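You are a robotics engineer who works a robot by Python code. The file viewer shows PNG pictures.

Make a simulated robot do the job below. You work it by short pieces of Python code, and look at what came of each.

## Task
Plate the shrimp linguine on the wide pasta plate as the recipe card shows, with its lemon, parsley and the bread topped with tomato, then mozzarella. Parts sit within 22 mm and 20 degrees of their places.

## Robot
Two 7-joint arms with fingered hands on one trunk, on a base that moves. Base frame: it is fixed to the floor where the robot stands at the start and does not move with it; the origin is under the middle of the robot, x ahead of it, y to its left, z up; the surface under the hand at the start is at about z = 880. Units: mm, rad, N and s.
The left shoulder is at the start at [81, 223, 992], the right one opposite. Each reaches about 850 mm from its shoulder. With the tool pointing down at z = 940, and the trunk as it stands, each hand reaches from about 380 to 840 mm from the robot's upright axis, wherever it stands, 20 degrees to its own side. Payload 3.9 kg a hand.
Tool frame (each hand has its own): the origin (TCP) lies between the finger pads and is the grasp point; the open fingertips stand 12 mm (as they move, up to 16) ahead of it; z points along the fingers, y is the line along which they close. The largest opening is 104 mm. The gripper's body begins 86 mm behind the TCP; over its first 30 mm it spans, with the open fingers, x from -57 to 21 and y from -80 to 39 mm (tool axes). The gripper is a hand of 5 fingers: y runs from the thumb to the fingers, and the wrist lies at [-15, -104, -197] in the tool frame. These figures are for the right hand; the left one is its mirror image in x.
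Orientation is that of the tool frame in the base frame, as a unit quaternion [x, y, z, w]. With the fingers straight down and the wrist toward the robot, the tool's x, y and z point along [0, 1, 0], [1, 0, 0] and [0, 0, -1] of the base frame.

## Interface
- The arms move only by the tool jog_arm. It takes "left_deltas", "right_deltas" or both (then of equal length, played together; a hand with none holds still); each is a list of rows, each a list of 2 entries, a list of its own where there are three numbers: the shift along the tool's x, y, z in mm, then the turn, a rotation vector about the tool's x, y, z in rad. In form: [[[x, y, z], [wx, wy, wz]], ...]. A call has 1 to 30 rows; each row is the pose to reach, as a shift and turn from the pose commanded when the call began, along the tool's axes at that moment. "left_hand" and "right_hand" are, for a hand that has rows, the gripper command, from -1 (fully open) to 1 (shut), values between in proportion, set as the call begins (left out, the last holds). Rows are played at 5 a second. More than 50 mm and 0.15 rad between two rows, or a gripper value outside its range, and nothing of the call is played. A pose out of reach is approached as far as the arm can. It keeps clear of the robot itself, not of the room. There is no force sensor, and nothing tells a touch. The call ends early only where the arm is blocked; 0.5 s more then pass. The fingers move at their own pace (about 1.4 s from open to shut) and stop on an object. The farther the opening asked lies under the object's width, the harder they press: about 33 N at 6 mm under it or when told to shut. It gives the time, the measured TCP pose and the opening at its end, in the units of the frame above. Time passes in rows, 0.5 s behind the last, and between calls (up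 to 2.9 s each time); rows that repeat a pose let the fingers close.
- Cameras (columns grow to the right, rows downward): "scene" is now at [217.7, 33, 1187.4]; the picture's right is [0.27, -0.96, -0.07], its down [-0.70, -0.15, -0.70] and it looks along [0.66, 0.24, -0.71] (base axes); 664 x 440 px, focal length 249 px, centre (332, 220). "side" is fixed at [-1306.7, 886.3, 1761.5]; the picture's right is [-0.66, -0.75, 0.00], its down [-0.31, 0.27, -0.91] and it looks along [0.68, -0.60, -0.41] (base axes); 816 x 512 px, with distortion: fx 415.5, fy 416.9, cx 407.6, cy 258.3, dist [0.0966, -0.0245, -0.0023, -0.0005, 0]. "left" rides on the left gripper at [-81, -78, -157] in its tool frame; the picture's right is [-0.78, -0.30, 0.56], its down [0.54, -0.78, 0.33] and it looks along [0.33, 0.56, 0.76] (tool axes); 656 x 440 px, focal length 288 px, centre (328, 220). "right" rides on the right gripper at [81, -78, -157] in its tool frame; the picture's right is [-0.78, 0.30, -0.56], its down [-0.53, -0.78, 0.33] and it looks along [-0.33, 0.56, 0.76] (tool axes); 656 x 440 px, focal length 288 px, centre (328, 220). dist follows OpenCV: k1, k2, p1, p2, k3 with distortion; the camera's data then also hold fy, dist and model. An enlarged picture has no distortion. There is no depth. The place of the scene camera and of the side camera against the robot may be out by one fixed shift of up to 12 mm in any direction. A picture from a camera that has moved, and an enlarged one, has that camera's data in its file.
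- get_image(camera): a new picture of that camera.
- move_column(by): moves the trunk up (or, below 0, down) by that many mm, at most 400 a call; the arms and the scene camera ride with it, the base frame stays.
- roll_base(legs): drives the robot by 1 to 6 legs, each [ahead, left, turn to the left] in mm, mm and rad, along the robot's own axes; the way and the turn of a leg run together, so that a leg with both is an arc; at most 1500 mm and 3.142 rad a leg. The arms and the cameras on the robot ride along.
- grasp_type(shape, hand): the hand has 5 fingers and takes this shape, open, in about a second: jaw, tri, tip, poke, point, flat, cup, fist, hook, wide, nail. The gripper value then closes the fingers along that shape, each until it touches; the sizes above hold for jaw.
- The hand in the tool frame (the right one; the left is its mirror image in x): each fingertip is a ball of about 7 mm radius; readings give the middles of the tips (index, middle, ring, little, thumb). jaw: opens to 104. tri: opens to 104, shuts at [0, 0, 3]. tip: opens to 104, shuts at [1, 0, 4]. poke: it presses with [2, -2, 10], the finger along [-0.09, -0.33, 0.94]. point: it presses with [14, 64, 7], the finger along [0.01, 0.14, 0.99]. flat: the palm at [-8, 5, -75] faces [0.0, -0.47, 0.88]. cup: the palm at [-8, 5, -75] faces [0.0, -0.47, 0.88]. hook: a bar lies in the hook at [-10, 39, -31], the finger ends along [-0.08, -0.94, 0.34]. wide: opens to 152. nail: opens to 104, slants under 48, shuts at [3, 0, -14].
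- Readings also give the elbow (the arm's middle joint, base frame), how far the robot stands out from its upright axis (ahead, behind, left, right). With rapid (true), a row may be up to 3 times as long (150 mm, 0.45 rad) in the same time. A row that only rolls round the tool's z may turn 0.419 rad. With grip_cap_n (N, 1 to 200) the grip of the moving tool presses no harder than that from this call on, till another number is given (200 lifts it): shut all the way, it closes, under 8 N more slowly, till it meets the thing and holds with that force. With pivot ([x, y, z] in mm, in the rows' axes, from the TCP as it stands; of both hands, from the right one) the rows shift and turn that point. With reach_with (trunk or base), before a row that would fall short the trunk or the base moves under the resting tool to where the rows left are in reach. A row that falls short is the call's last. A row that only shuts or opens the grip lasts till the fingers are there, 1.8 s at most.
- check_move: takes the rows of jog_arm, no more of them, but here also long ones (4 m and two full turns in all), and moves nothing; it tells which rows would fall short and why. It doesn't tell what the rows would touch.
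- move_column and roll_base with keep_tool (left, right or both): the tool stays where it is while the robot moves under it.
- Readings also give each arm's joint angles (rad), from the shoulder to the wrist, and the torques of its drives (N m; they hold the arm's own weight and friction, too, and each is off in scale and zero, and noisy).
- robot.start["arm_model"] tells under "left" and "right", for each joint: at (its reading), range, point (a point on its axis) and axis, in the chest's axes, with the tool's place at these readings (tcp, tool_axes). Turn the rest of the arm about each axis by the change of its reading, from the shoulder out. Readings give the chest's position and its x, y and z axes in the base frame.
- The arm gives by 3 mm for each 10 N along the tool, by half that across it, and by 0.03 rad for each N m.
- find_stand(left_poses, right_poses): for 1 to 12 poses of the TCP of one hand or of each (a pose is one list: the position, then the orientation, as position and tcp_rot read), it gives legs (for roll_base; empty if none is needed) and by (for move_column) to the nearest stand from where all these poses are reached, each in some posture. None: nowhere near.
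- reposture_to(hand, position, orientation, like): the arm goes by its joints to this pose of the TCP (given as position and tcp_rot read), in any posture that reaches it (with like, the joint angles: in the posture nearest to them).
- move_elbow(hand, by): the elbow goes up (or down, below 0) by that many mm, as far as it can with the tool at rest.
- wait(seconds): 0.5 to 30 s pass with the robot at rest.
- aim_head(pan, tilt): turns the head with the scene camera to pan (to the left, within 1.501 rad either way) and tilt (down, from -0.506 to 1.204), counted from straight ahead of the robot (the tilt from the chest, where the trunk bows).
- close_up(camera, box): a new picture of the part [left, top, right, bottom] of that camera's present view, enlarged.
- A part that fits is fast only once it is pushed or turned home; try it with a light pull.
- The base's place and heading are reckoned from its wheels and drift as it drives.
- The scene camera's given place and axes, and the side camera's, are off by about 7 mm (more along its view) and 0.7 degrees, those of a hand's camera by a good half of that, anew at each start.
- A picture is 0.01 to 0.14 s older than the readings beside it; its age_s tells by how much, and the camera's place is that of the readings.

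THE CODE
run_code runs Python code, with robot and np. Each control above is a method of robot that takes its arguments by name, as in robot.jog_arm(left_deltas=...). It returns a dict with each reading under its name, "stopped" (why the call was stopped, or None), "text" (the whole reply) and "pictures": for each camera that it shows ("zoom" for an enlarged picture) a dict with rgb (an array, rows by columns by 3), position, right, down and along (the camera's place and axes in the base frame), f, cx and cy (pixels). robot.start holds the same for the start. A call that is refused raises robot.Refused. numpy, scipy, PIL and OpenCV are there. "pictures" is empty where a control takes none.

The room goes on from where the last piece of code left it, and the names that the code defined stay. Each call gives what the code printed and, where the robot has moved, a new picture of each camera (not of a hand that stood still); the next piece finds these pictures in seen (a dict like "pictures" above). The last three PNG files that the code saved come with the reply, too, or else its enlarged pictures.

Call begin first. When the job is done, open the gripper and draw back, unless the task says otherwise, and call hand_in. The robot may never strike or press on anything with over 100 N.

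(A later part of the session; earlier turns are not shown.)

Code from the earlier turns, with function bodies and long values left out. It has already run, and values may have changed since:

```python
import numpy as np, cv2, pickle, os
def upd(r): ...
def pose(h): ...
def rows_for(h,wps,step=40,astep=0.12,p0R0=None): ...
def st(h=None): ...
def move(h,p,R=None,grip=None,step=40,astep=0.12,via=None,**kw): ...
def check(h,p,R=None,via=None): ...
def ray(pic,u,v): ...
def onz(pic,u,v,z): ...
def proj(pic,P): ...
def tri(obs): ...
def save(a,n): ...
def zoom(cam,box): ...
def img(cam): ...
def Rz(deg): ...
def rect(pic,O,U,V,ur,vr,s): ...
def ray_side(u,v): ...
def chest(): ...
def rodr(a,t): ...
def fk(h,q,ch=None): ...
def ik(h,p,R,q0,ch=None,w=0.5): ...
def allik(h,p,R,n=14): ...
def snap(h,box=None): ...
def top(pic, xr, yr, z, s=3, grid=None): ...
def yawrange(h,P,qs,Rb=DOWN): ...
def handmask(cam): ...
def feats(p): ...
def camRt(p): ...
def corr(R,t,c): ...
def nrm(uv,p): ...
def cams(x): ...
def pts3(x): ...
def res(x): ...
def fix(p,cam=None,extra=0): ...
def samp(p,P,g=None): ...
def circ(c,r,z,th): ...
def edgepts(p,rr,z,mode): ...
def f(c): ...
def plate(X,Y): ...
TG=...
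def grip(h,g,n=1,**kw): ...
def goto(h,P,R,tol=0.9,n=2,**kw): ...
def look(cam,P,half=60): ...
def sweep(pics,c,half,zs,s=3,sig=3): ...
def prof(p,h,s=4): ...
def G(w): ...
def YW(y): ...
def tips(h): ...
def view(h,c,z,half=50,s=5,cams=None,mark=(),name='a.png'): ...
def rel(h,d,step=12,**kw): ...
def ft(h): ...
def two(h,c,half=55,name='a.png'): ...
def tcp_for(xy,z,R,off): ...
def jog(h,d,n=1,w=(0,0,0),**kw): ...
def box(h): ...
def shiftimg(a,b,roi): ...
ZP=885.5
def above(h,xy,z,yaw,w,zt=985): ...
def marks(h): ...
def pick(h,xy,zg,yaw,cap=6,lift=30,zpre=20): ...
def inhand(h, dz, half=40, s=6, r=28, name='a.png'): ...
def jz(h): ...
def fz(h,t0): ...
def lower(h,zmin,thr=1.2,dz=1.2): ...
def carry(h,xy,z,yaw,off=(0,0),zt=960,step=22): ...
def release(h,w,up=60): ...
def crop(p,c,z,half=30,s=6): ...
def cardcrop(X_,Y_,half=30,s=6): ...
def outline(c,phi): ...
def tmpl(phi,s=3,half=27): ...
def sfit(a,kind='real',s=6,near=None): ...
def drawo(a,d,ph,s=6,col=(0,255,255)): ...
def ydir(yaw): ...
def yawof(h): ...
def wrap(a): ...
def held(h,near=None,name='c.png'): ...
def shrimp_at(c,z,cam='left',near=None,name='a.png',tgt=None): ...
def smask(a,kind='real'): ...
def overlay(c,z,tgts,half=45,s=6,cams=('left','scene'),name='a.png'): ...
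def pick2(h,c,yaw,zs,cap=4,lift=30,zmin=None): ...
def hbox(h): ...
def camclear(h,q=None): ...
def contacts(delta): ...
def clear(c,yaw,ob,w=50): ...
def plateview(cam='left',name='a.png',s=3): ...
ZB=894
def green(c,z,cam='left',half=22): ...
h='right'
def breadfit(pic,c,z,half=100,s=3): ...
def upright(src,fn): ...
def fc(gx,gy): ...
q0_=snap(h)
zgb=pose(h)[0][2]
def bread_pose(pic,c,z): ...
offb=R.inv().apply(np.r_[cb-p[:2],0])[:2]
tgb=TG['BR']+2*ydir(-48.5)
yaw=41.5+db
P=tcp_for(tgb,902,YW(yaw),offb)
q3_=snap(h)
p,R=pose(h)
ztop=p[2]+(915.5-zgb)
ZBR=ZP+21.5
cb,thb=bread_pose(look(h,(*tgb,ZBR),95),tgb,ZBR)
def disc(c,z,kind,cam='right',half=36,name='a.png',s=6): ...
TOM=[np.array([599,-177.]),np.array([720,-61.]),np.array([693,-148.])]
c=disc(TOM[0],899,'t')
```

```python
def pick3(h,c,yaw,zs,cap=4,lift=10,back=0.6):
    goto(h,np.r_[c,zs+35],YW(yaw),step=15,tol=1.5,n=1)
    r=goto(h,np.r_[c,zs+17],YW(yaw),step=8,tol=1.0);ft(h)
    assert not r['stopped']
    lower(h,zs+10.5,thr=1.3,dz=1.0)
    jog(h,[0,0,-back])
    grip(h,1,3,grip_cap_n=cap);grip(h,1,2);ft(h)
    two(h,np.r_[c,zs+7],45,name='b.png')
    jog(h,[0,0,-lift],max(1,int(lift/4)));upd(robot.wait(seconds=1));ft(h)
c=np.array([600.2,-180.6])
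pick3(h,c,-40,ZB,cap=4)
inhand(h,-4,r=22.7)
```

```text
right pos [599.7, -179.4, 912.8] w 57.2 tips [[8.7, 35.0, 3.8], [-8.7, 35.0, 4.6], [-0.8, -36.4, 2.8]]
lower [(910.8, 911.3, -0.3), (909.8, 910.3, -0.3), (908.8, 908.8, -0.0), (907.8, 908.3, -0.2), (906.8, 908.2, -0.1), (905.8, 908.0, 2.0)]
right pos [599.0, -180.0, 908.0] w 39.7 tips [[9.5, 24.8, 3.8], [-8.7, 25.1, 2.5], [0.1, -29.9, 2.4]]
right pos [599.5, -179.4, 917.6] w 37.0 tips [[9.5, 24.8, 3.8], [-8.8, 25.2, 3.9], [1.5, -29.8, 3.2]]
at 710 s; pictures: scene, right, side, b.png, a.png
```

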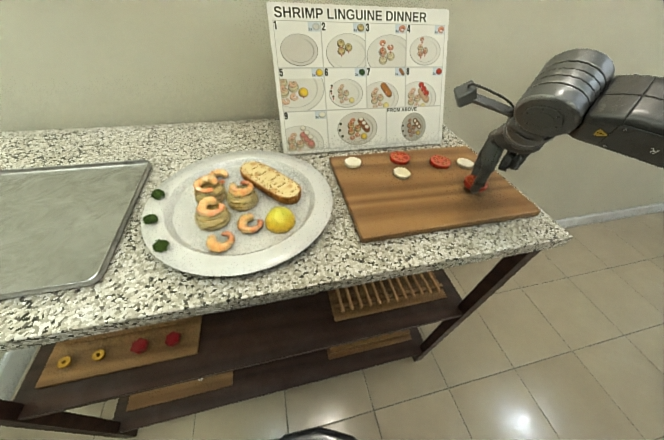

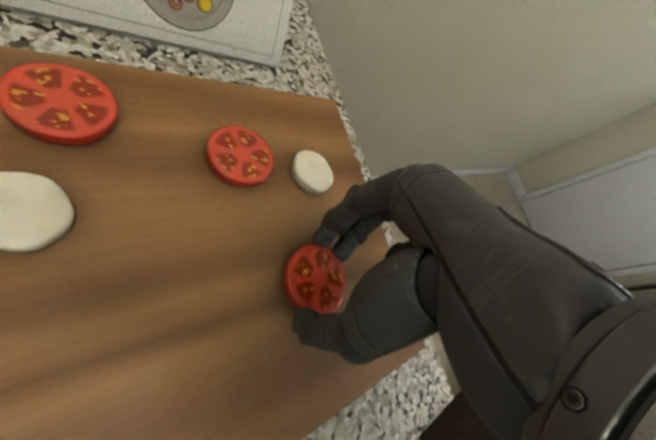

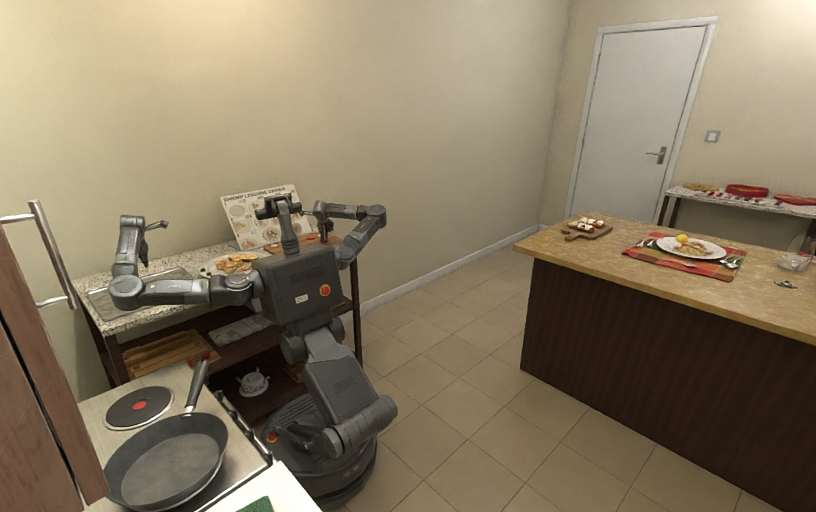

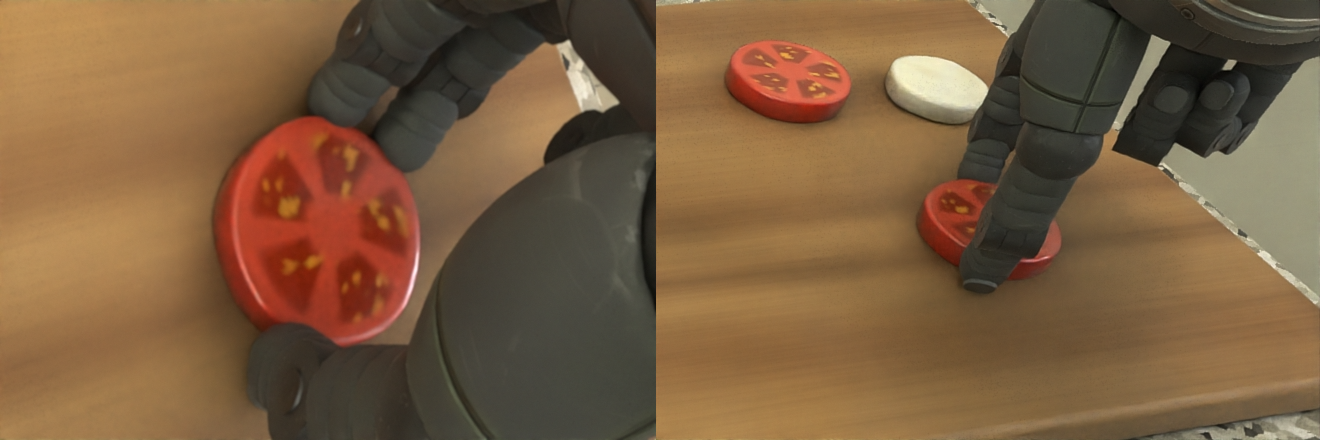

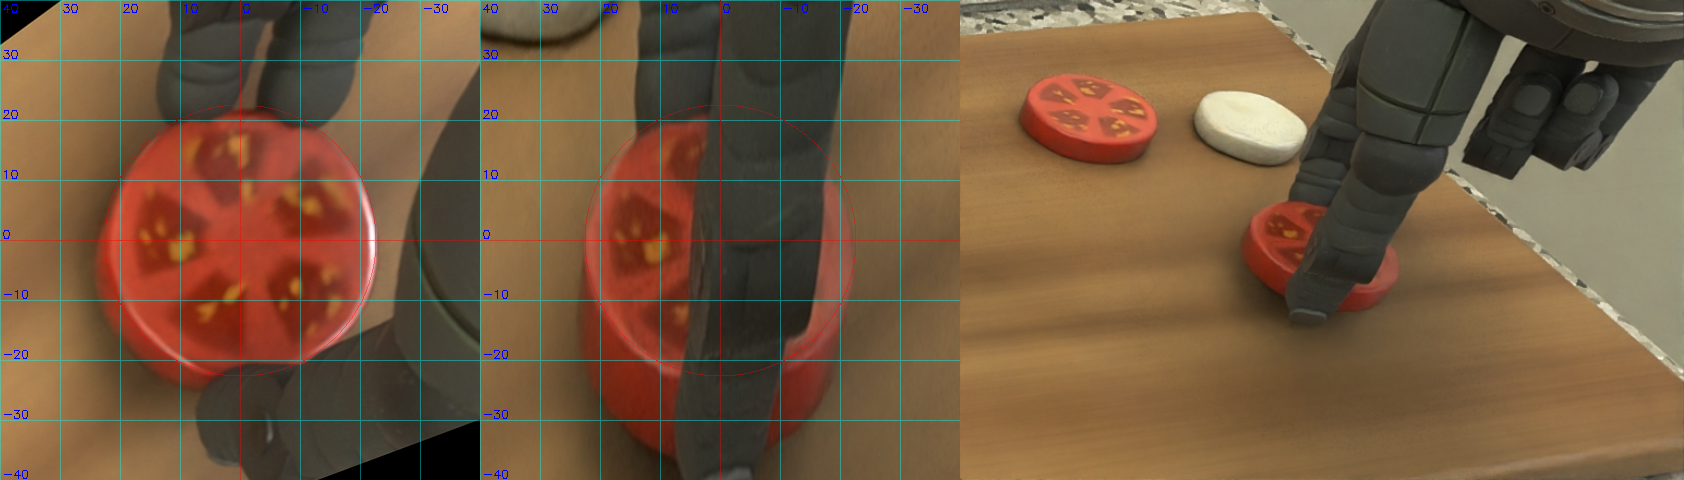

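```python
SL=[cb.copy(),cb+48.3*ydir(thb),cb-48.3*ydir(thb)]
off=(0,-1.5)
h0=hbox(h)
carry(h,SL[0],940,0,off,zt=950,step=18)
h1=hbox(h);save(np.hstack([h0,h1]),'c.png')
goto(h,tcp_for(SL[0],926,YW(0),off),YW(0),step=7,tol=1.0);ft(h)
lower(h,917,thr=1.2,dz=1.0)
two(h,np.r_[SL[0],912],55,name='b.png');
```

```text
right pos [667.3, 235.9, 939.6] w 37.5 tips [[9.5, 24.8, 3.8], [-8.8, 25.2, 3.9], [0.1, -30.3, 3.1]]
right pos [668.1, 236.3, 927.1] w 37.5 tips [[9.5, 24.8, 3.8], [-8.8, 25.2, 3.9], [0.1, -30.3, 3.1]]
lower [(925.1, 924.8, -0.5), (924.1, 923.3, 0.2), (923.1, 923.2, -0.4), (922.1, 922.1, -0.1), (921.1, 921.6, 1.6)]
at 723 s; pictures: scene, right, side, c.png, b.png
```

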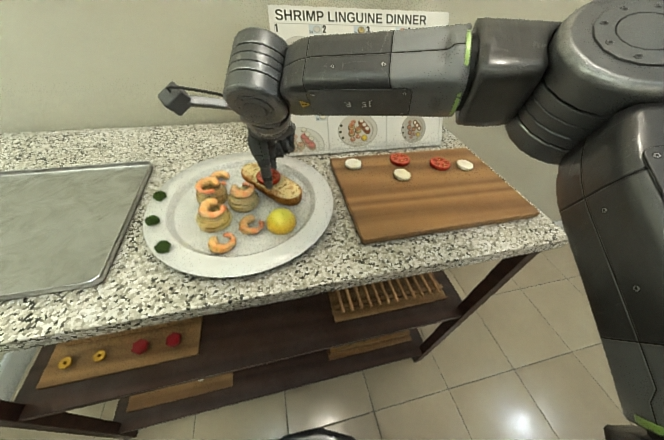

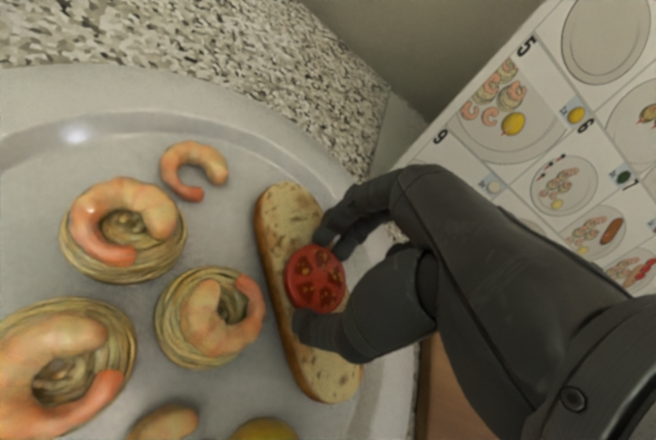

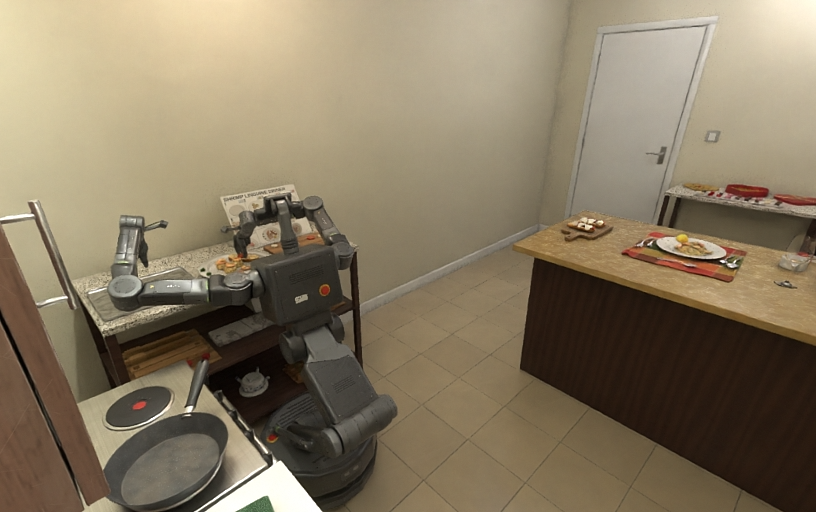

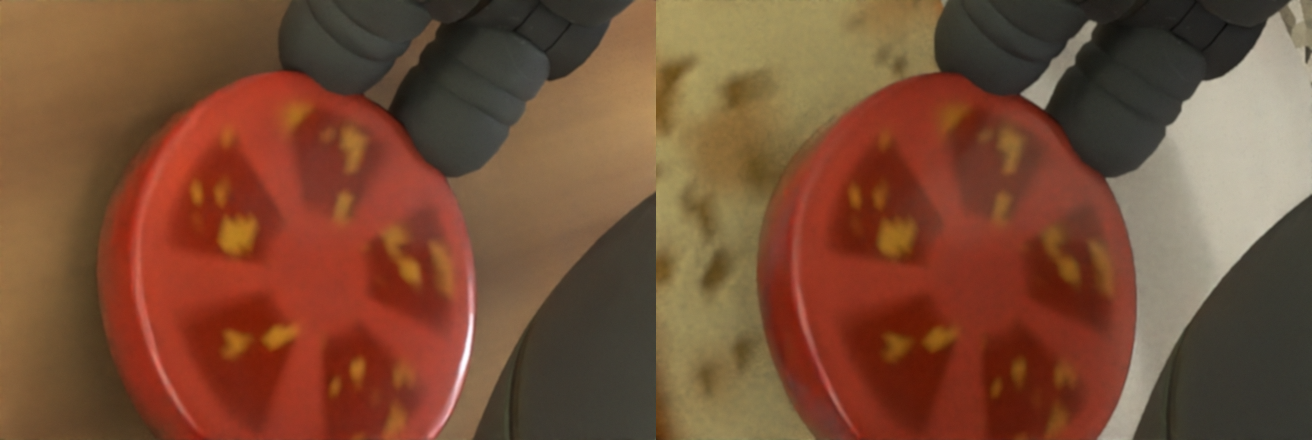

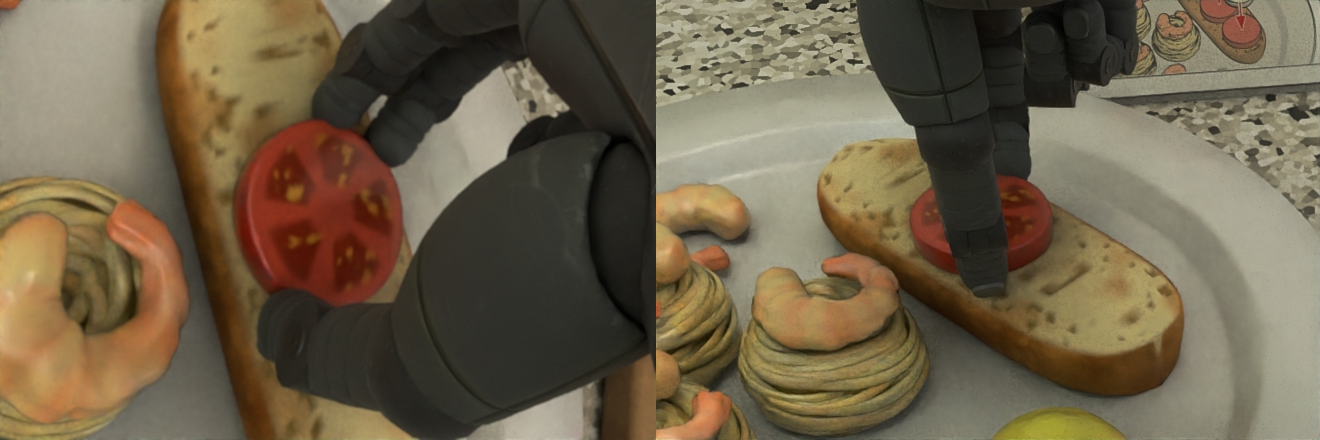

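```python
jog(h,[0,0,-0.8])
release(h,54,60);upd(robot.wait(seconds=0.5))
tm=[disc(SL[0],ZBR+5,'t',name='c.png')];print(SL[0])
above(h,TOM[2],965,-12,57,zt=985)
c=disc(TOM[2],899,'t')
view(h,c,903.5,60,mark=[(*c,22.7)]+marks(h),name='b.png');
```

```text
right pos [666.6, 236.2, 922.4] w 53.8 tips [[9.1, 34.4, 4.1], [-9.0, 34.3, 3.9], [-0.1, -35.5, 4.3]]
disc [666.94 237.55] dia 46.1
[665.66 235.8 ]
right pos [691.9, -147.2, 965.6] w 57.9 tips [[8.0, 34.8, 3.8], [-9.4, 35.3, 3.8], [0.2, -36.8, 4.6]]
disc [ 695.15 -152.96] dia 47.4
at 732 s; pictures: scene, right, side, c.png, a.png, b.png
```

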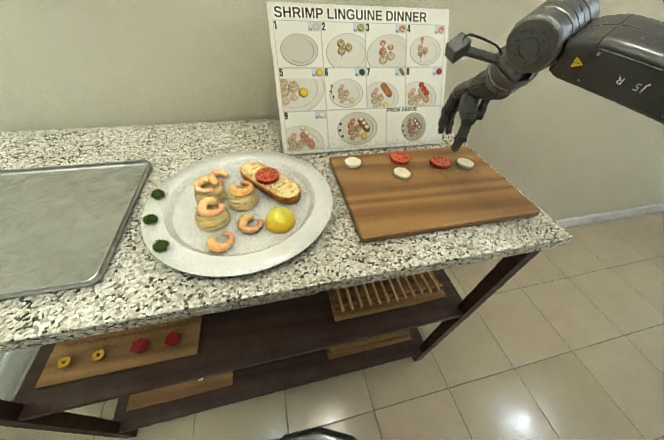

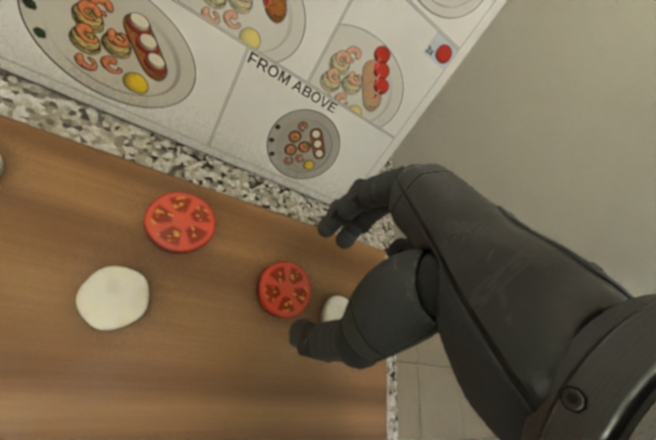

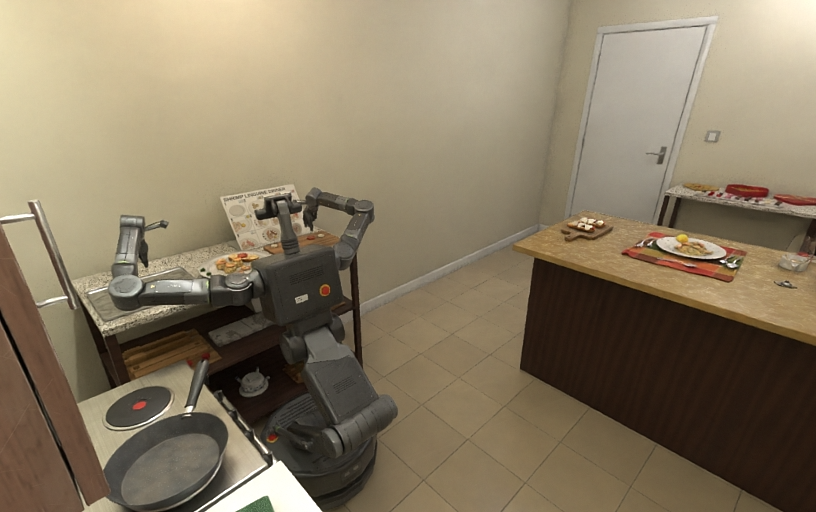

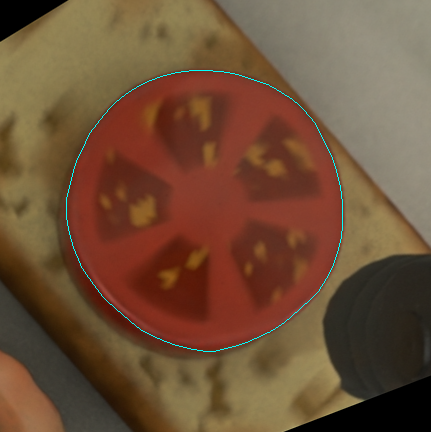

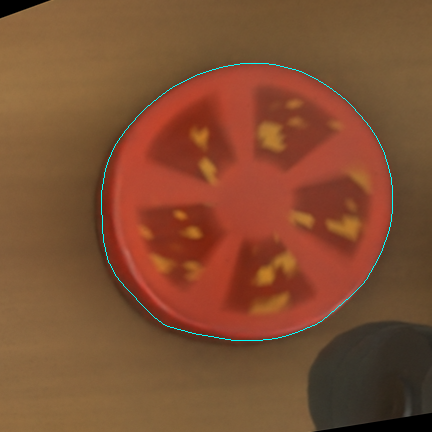

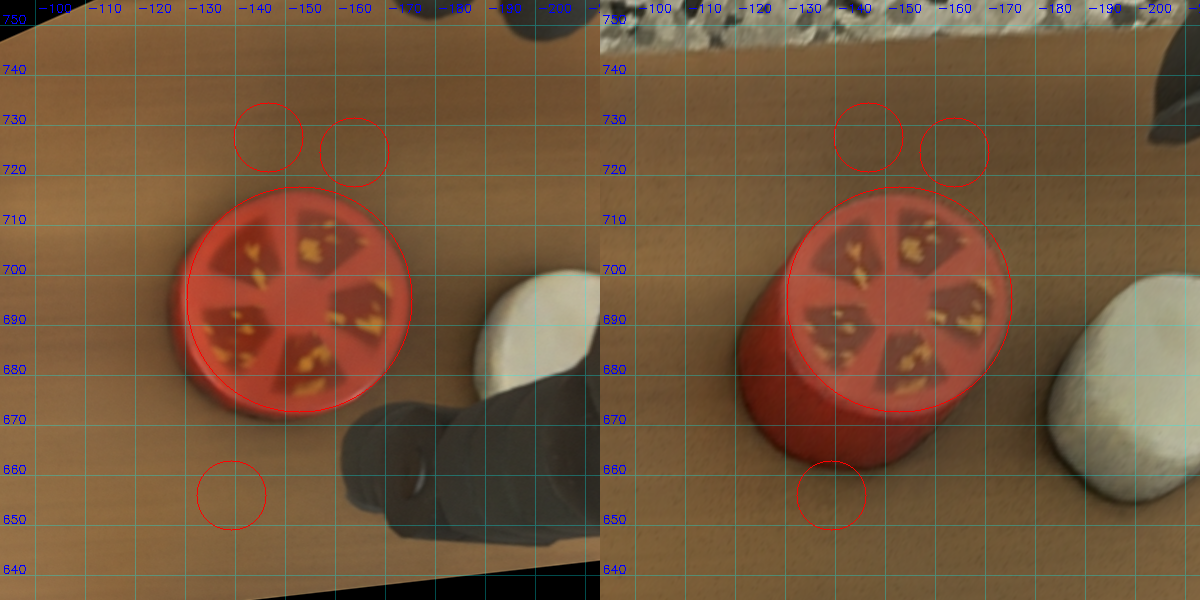

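```python
c=np.array([694.4,-152.2])
pick3(h,c,-12,ZB,cap=4)
inhand(h,-4,r=22.7)
mid=np.array([666.5,237.0]);SL=[mid,mid+48*ydir(thb),mid-48.3*ydir(thb)]
check(h,np.r_[SL[1],920],YW(-40),via=[(np.r_[c,950],YW(-12)),(np.r_[SL[1],950],YW(-40))]);
```

```text
right pos [695.2, -153.7, 911.0] w 57.9 tips [[8.0, 34.8, 3.8], [-9.4, 35.3, 3.8], [0.2, -36.8, 4.6]]
lower [(909.0, 908.8, -0.2), (908.0, 908.5, 1.4)]
right pos [695.0, -152.3, 908.4] w 37.9 tips [[8.9, 23.4, 4.3], [-9.1, 23.6, 3.2], [0.0, -32.3, 2.5]]
right pos [696.5, -151.9, 916.8] w 37.9 tips [[8.9, 23.4, 4.3], [-9.1, 23.6, 3.2], [0.0, -32.3, 2.5]]
every row is in reach
right fingertips at the last pose, as now bent (base frame): [[727.0, 259.0, 918.0], [715.0, 245.0, 918.0], [682.0, 252.0, 984.0], [674.0, 244.0, 989.0], [678.0, 288.0, 919.0]]
at 741 s; pictures: scene, right, side, b.png, a.png
```

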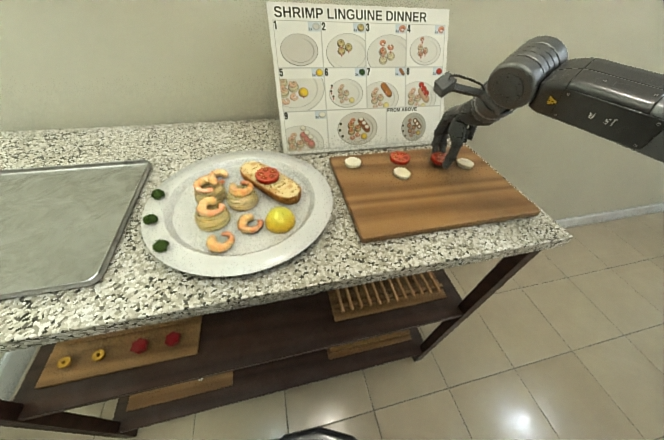

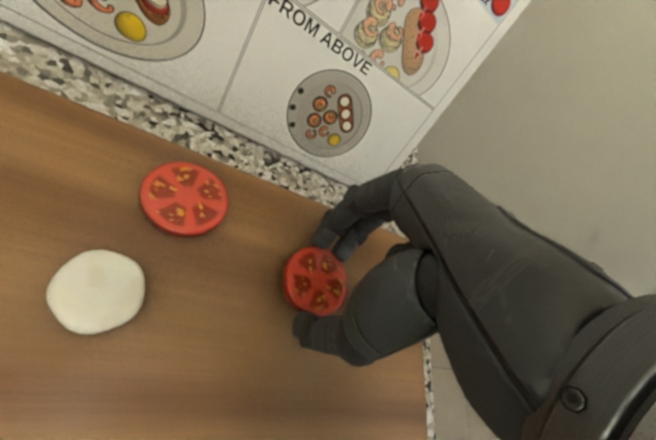

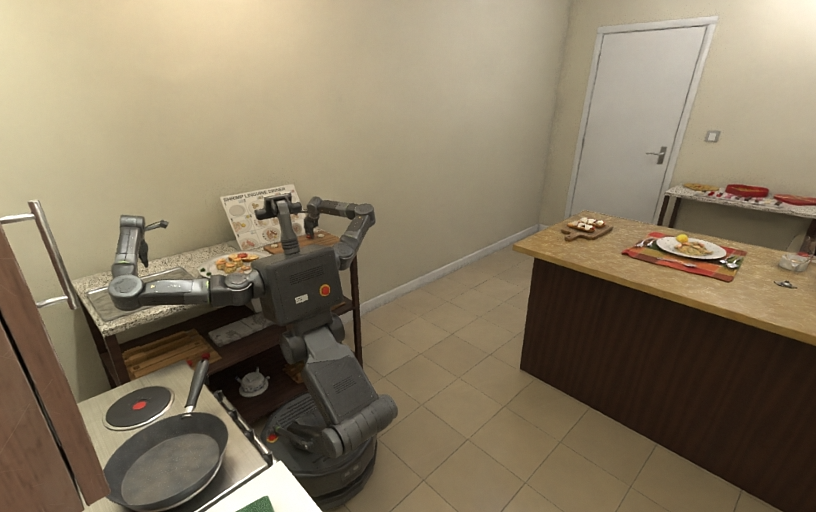

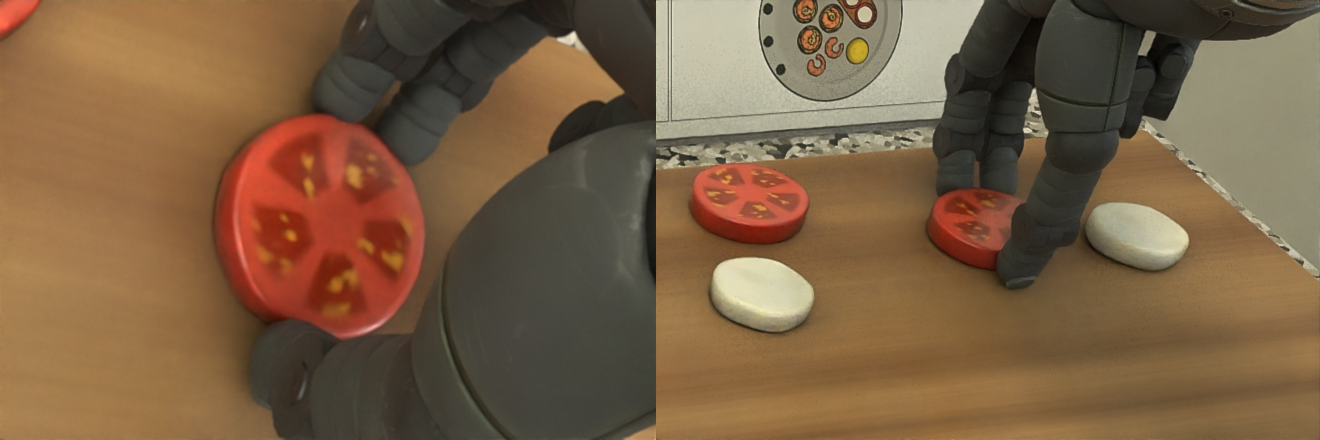

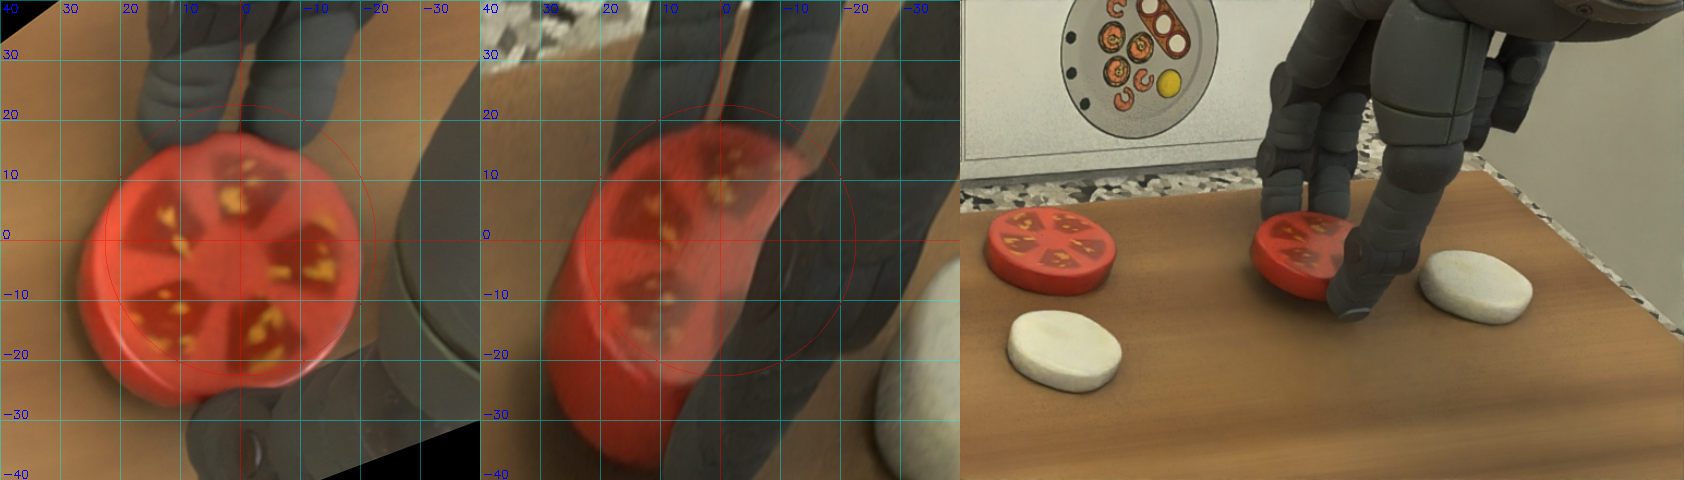

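```python
off=(1.5,-3.3)
h0=hbox(h)
carry(h,SL[1],940,-40,off,zt=950,step=18)
h1=hbox(h);save(np.hstack([h0,h1]),'c.png')
goto(h,tcp_for(SL[1],932,YW(-40),off),YW(-40),step=7,tol=1.0);ft(h)
p,R=pose(h)
pic=look(h,(*(SL[1]+SL[0])/2,920),60)
def tv(pic,c,z,half,s,mk):
    xr=(round(c[0])-half,round(c[0])+half);yr=(round(c[1])-half,round(c[1])+half);a=top(pic,xr,yr,z,s,10)
    for m in mk: cv2.circle(a,(int((yr[1]-m[1])*s),int((xr[1]-m[0])*s)),int(m[2]*s),(0,255,255),1)
    return a
cm=(SL[1]+SL[0])/2
save(np.hstack([tv(pic,cm,p[2]-4.5,55,5,[(*SL[1],22.7)]),tv(pic,cm,ZBR+9.5,55,5,[(*SL[0],22.7)])]),'a.png')
```

```text
right pos [704.2, 265.0, 938.3] w 37.6 tips [[8.2, 24.5, 4.3], [-9.1, 23.6, 3.2], [0.0, -30.9, 2.6]]
right pos [704.4, 265.1, 932.6] w 38.2 tips [[8.2, 24.5, 4.3], [-9.1, 23.6, 3.2], [-0.1, -31.5, 2.6]]
at 751 s; pictures: scene, right, side, c.png, a.png
```

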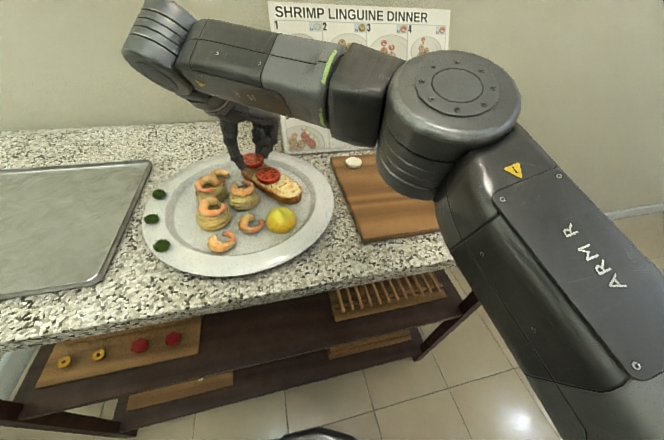

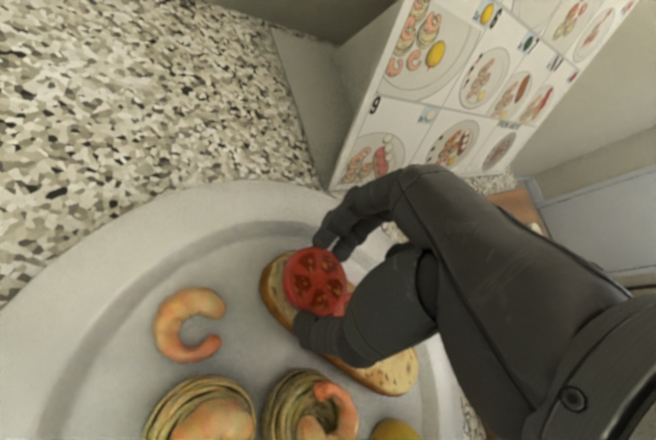

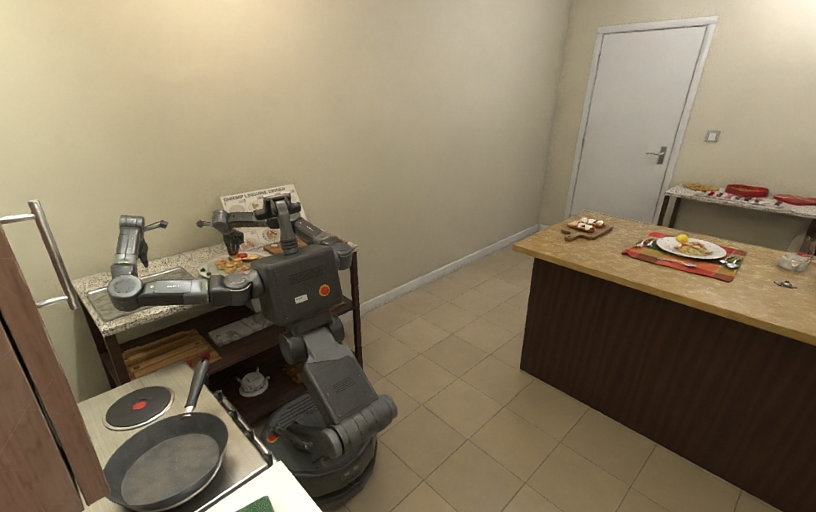

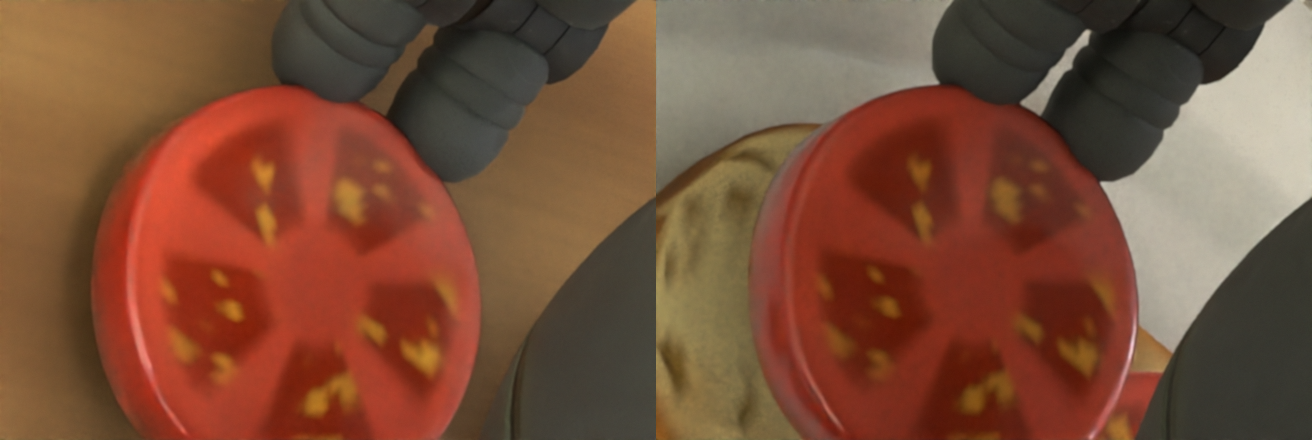

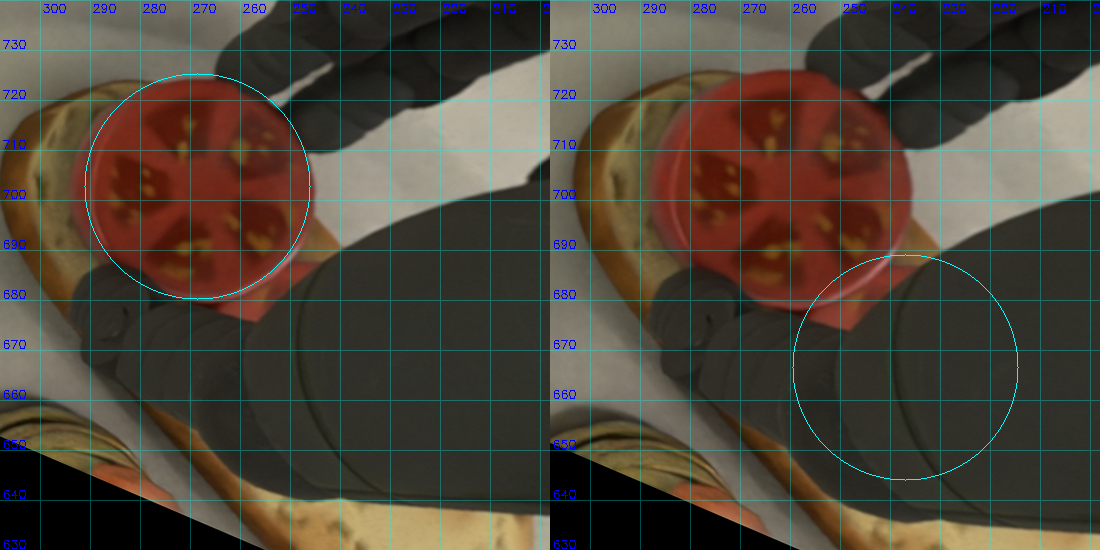

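```python
p,R=pose(h);jog(h,R.inv().apply(np.r_[ydir(thb)*0.8,0]))
lower(h,917,thr=1.3,dz=1.3)
two(h,np.r_[cm,912],55,name='b.png');
```

```text
lower [(930.0, 928.3, 0.6), (928.7, 927.3, 0.2), (927.4, 926.0, 0.2), (926.1, 924.5, -0.0), (924.8, 923.6, -0.1), (923.5, 922.5, 0.5), (922.2, 921.5, 0.8), (920.9, 921.6, 3.9)]
at 756 s; pictures: scene, right, side, b.png
```

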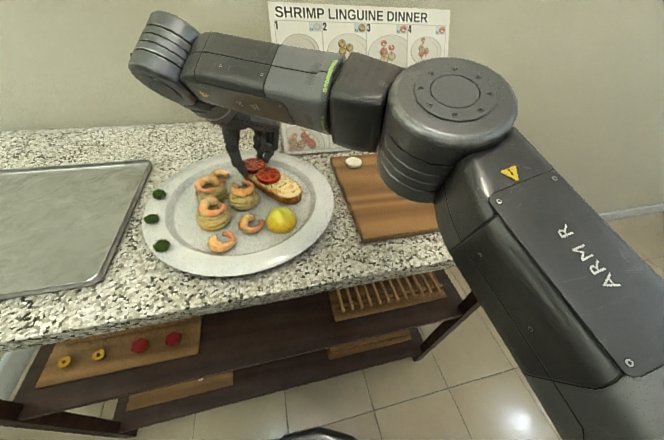

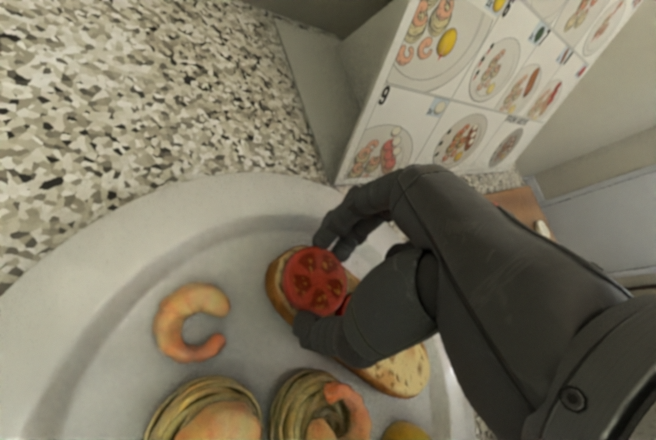

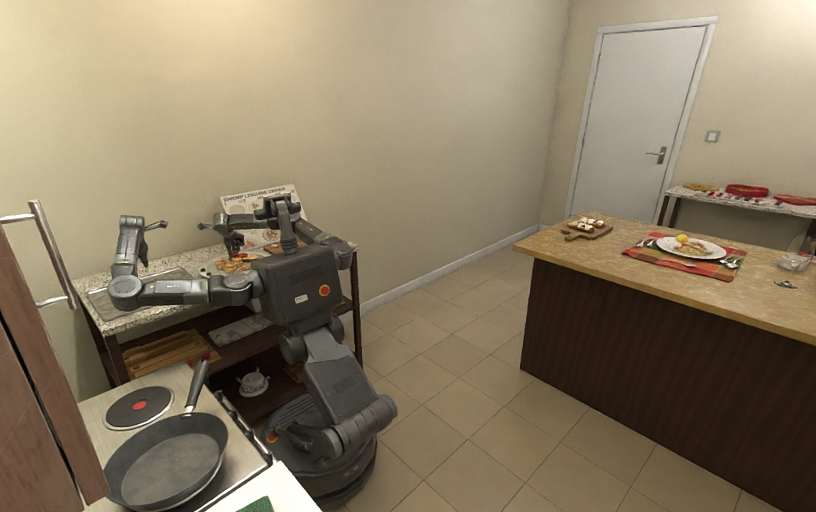

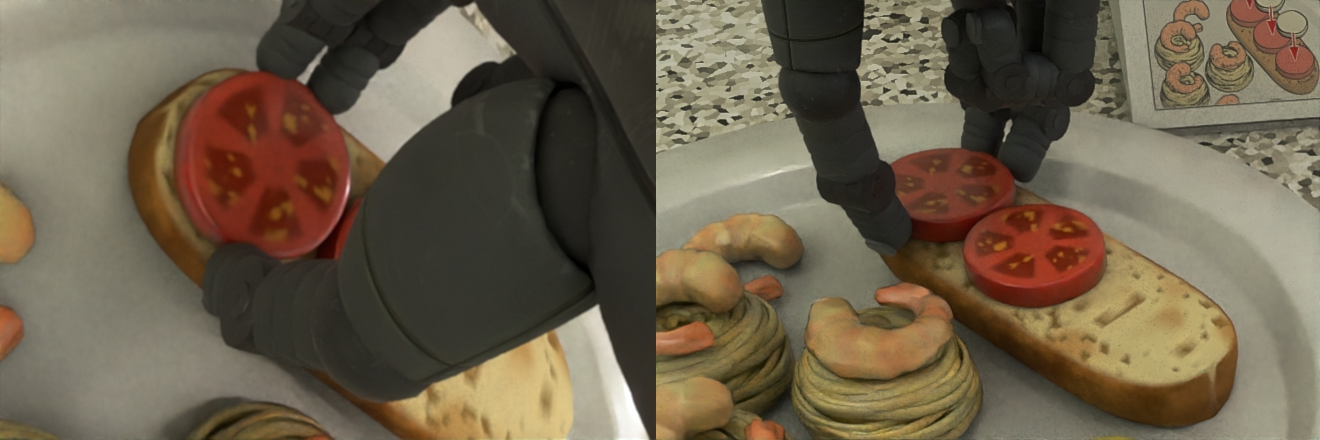

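```python
jog(h,[0,0,-1.0])
release(h,54,60);upd(robot.wait(seconds=0.5))
pic=look(h,(*cm,916),70);save(tv(pic,cm,ZBR+9.5,60,5,[(*s_,22.7) for s_ in SL]),'c.png')
above(h,TOM[1],965,-58,57,zt=985)
c=disc(TOM[1],901,'t')
view(h,c,903.5,60,mark=[(*c,22.7)]+marks(h),name='b.png');
```

```text
right pos [704.1, 263.9, 921.4] w 53.9 tips [[9.0, 34.5, 4.5], [-8.5, 33.9, 4.0], [-0.1, -34.8, 2.7]]
right pos [719.9, -62.0, 965.5] w 57.0 tips [[8.6, 36.6, 4.1], [-9.7, 36.0, 3.4], [0.0, -35.5, 2.9]]
disc [720.71 -61.73] dia 46.4
at 766 s; pictures: scene, right, side, c.png, a.png, b.png
```

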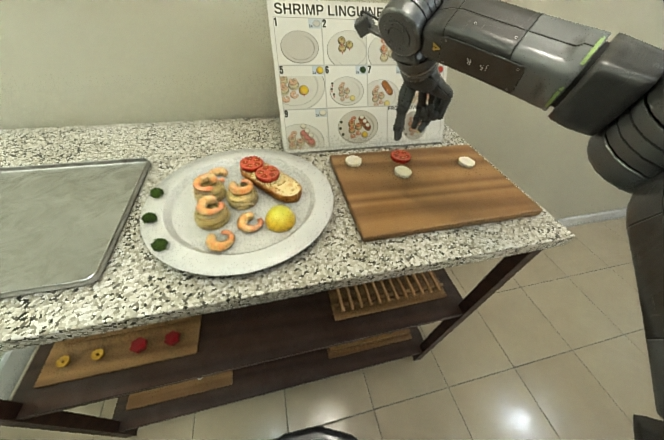

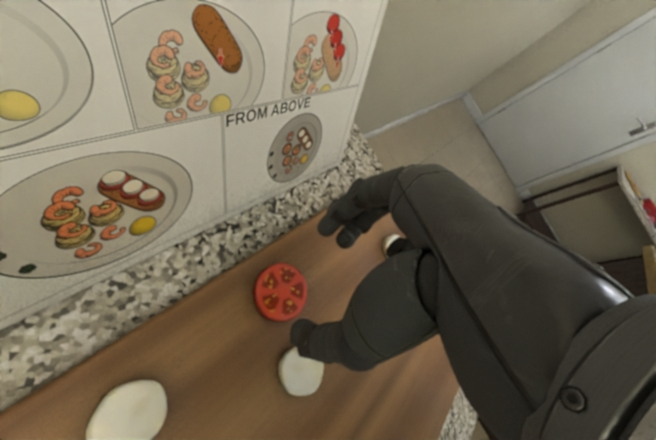

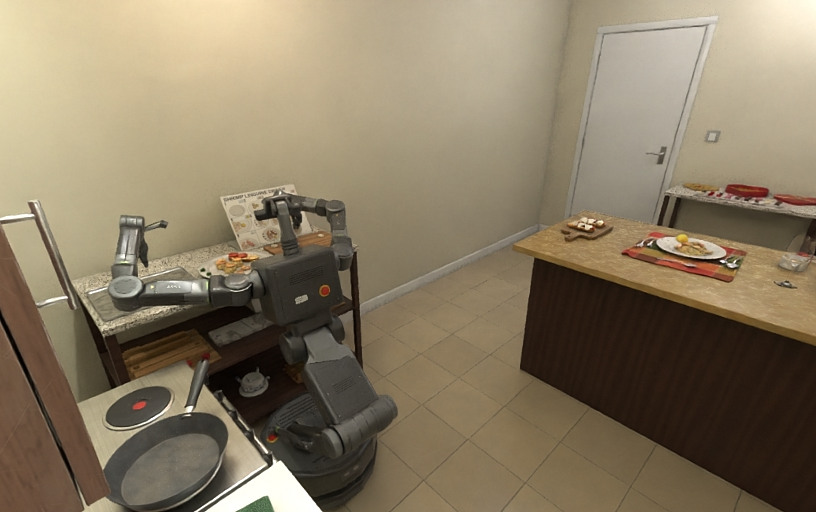

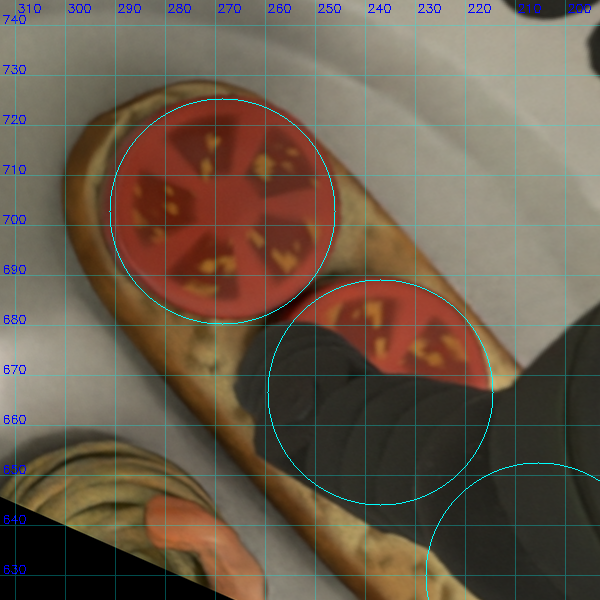

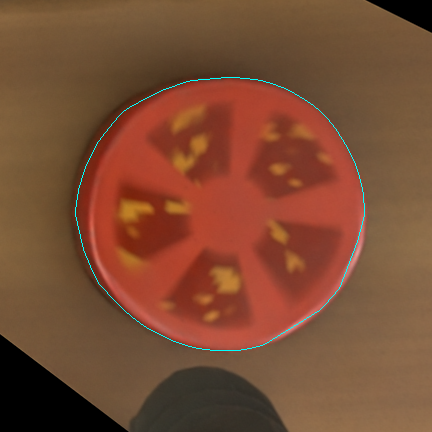

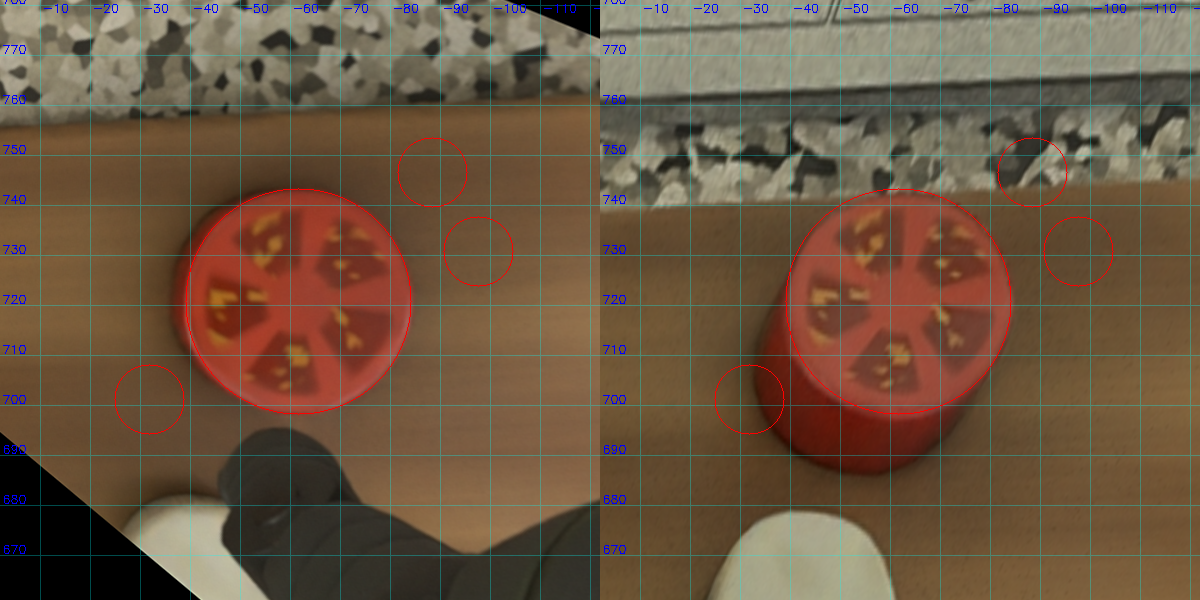

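```python
c=np.array([720.6,-61.5])
pick3(h,c,-58,ZB,cap=4)
inhand(h,-4,r=22.7)
```

```text
right pos [720.8, -62.1, 910.9] w 57.0 tips [[8.6, 36.6, 4.1], [-9.7, 36.0, 3.4], [0.0, -35.5, 2.9]]
lower [(908.9, 912.2, 0.4), (907.9, 910.6, 0.7), (906.9, 909.0, 0.5), (905.9, 908.8, -0.5), (904.9, 908.4, 1.0)]
right pos [720.9, -61.7, 908.3] w 40.0 tips [[9.4, 26.0, 3.7], [-8.8, 25.9, 3.7], [-0.8, -29.5, 2.8]]
right pos [721.1, -63.1, 918.9] w 40.0 tips [[9.4, 26.0, 3.7], [-8.8, 25.9, 3.7], [-0.8, -29.5, 2.8]]
at 777 s; pictures: scene, right, side, b.png, a.png
```

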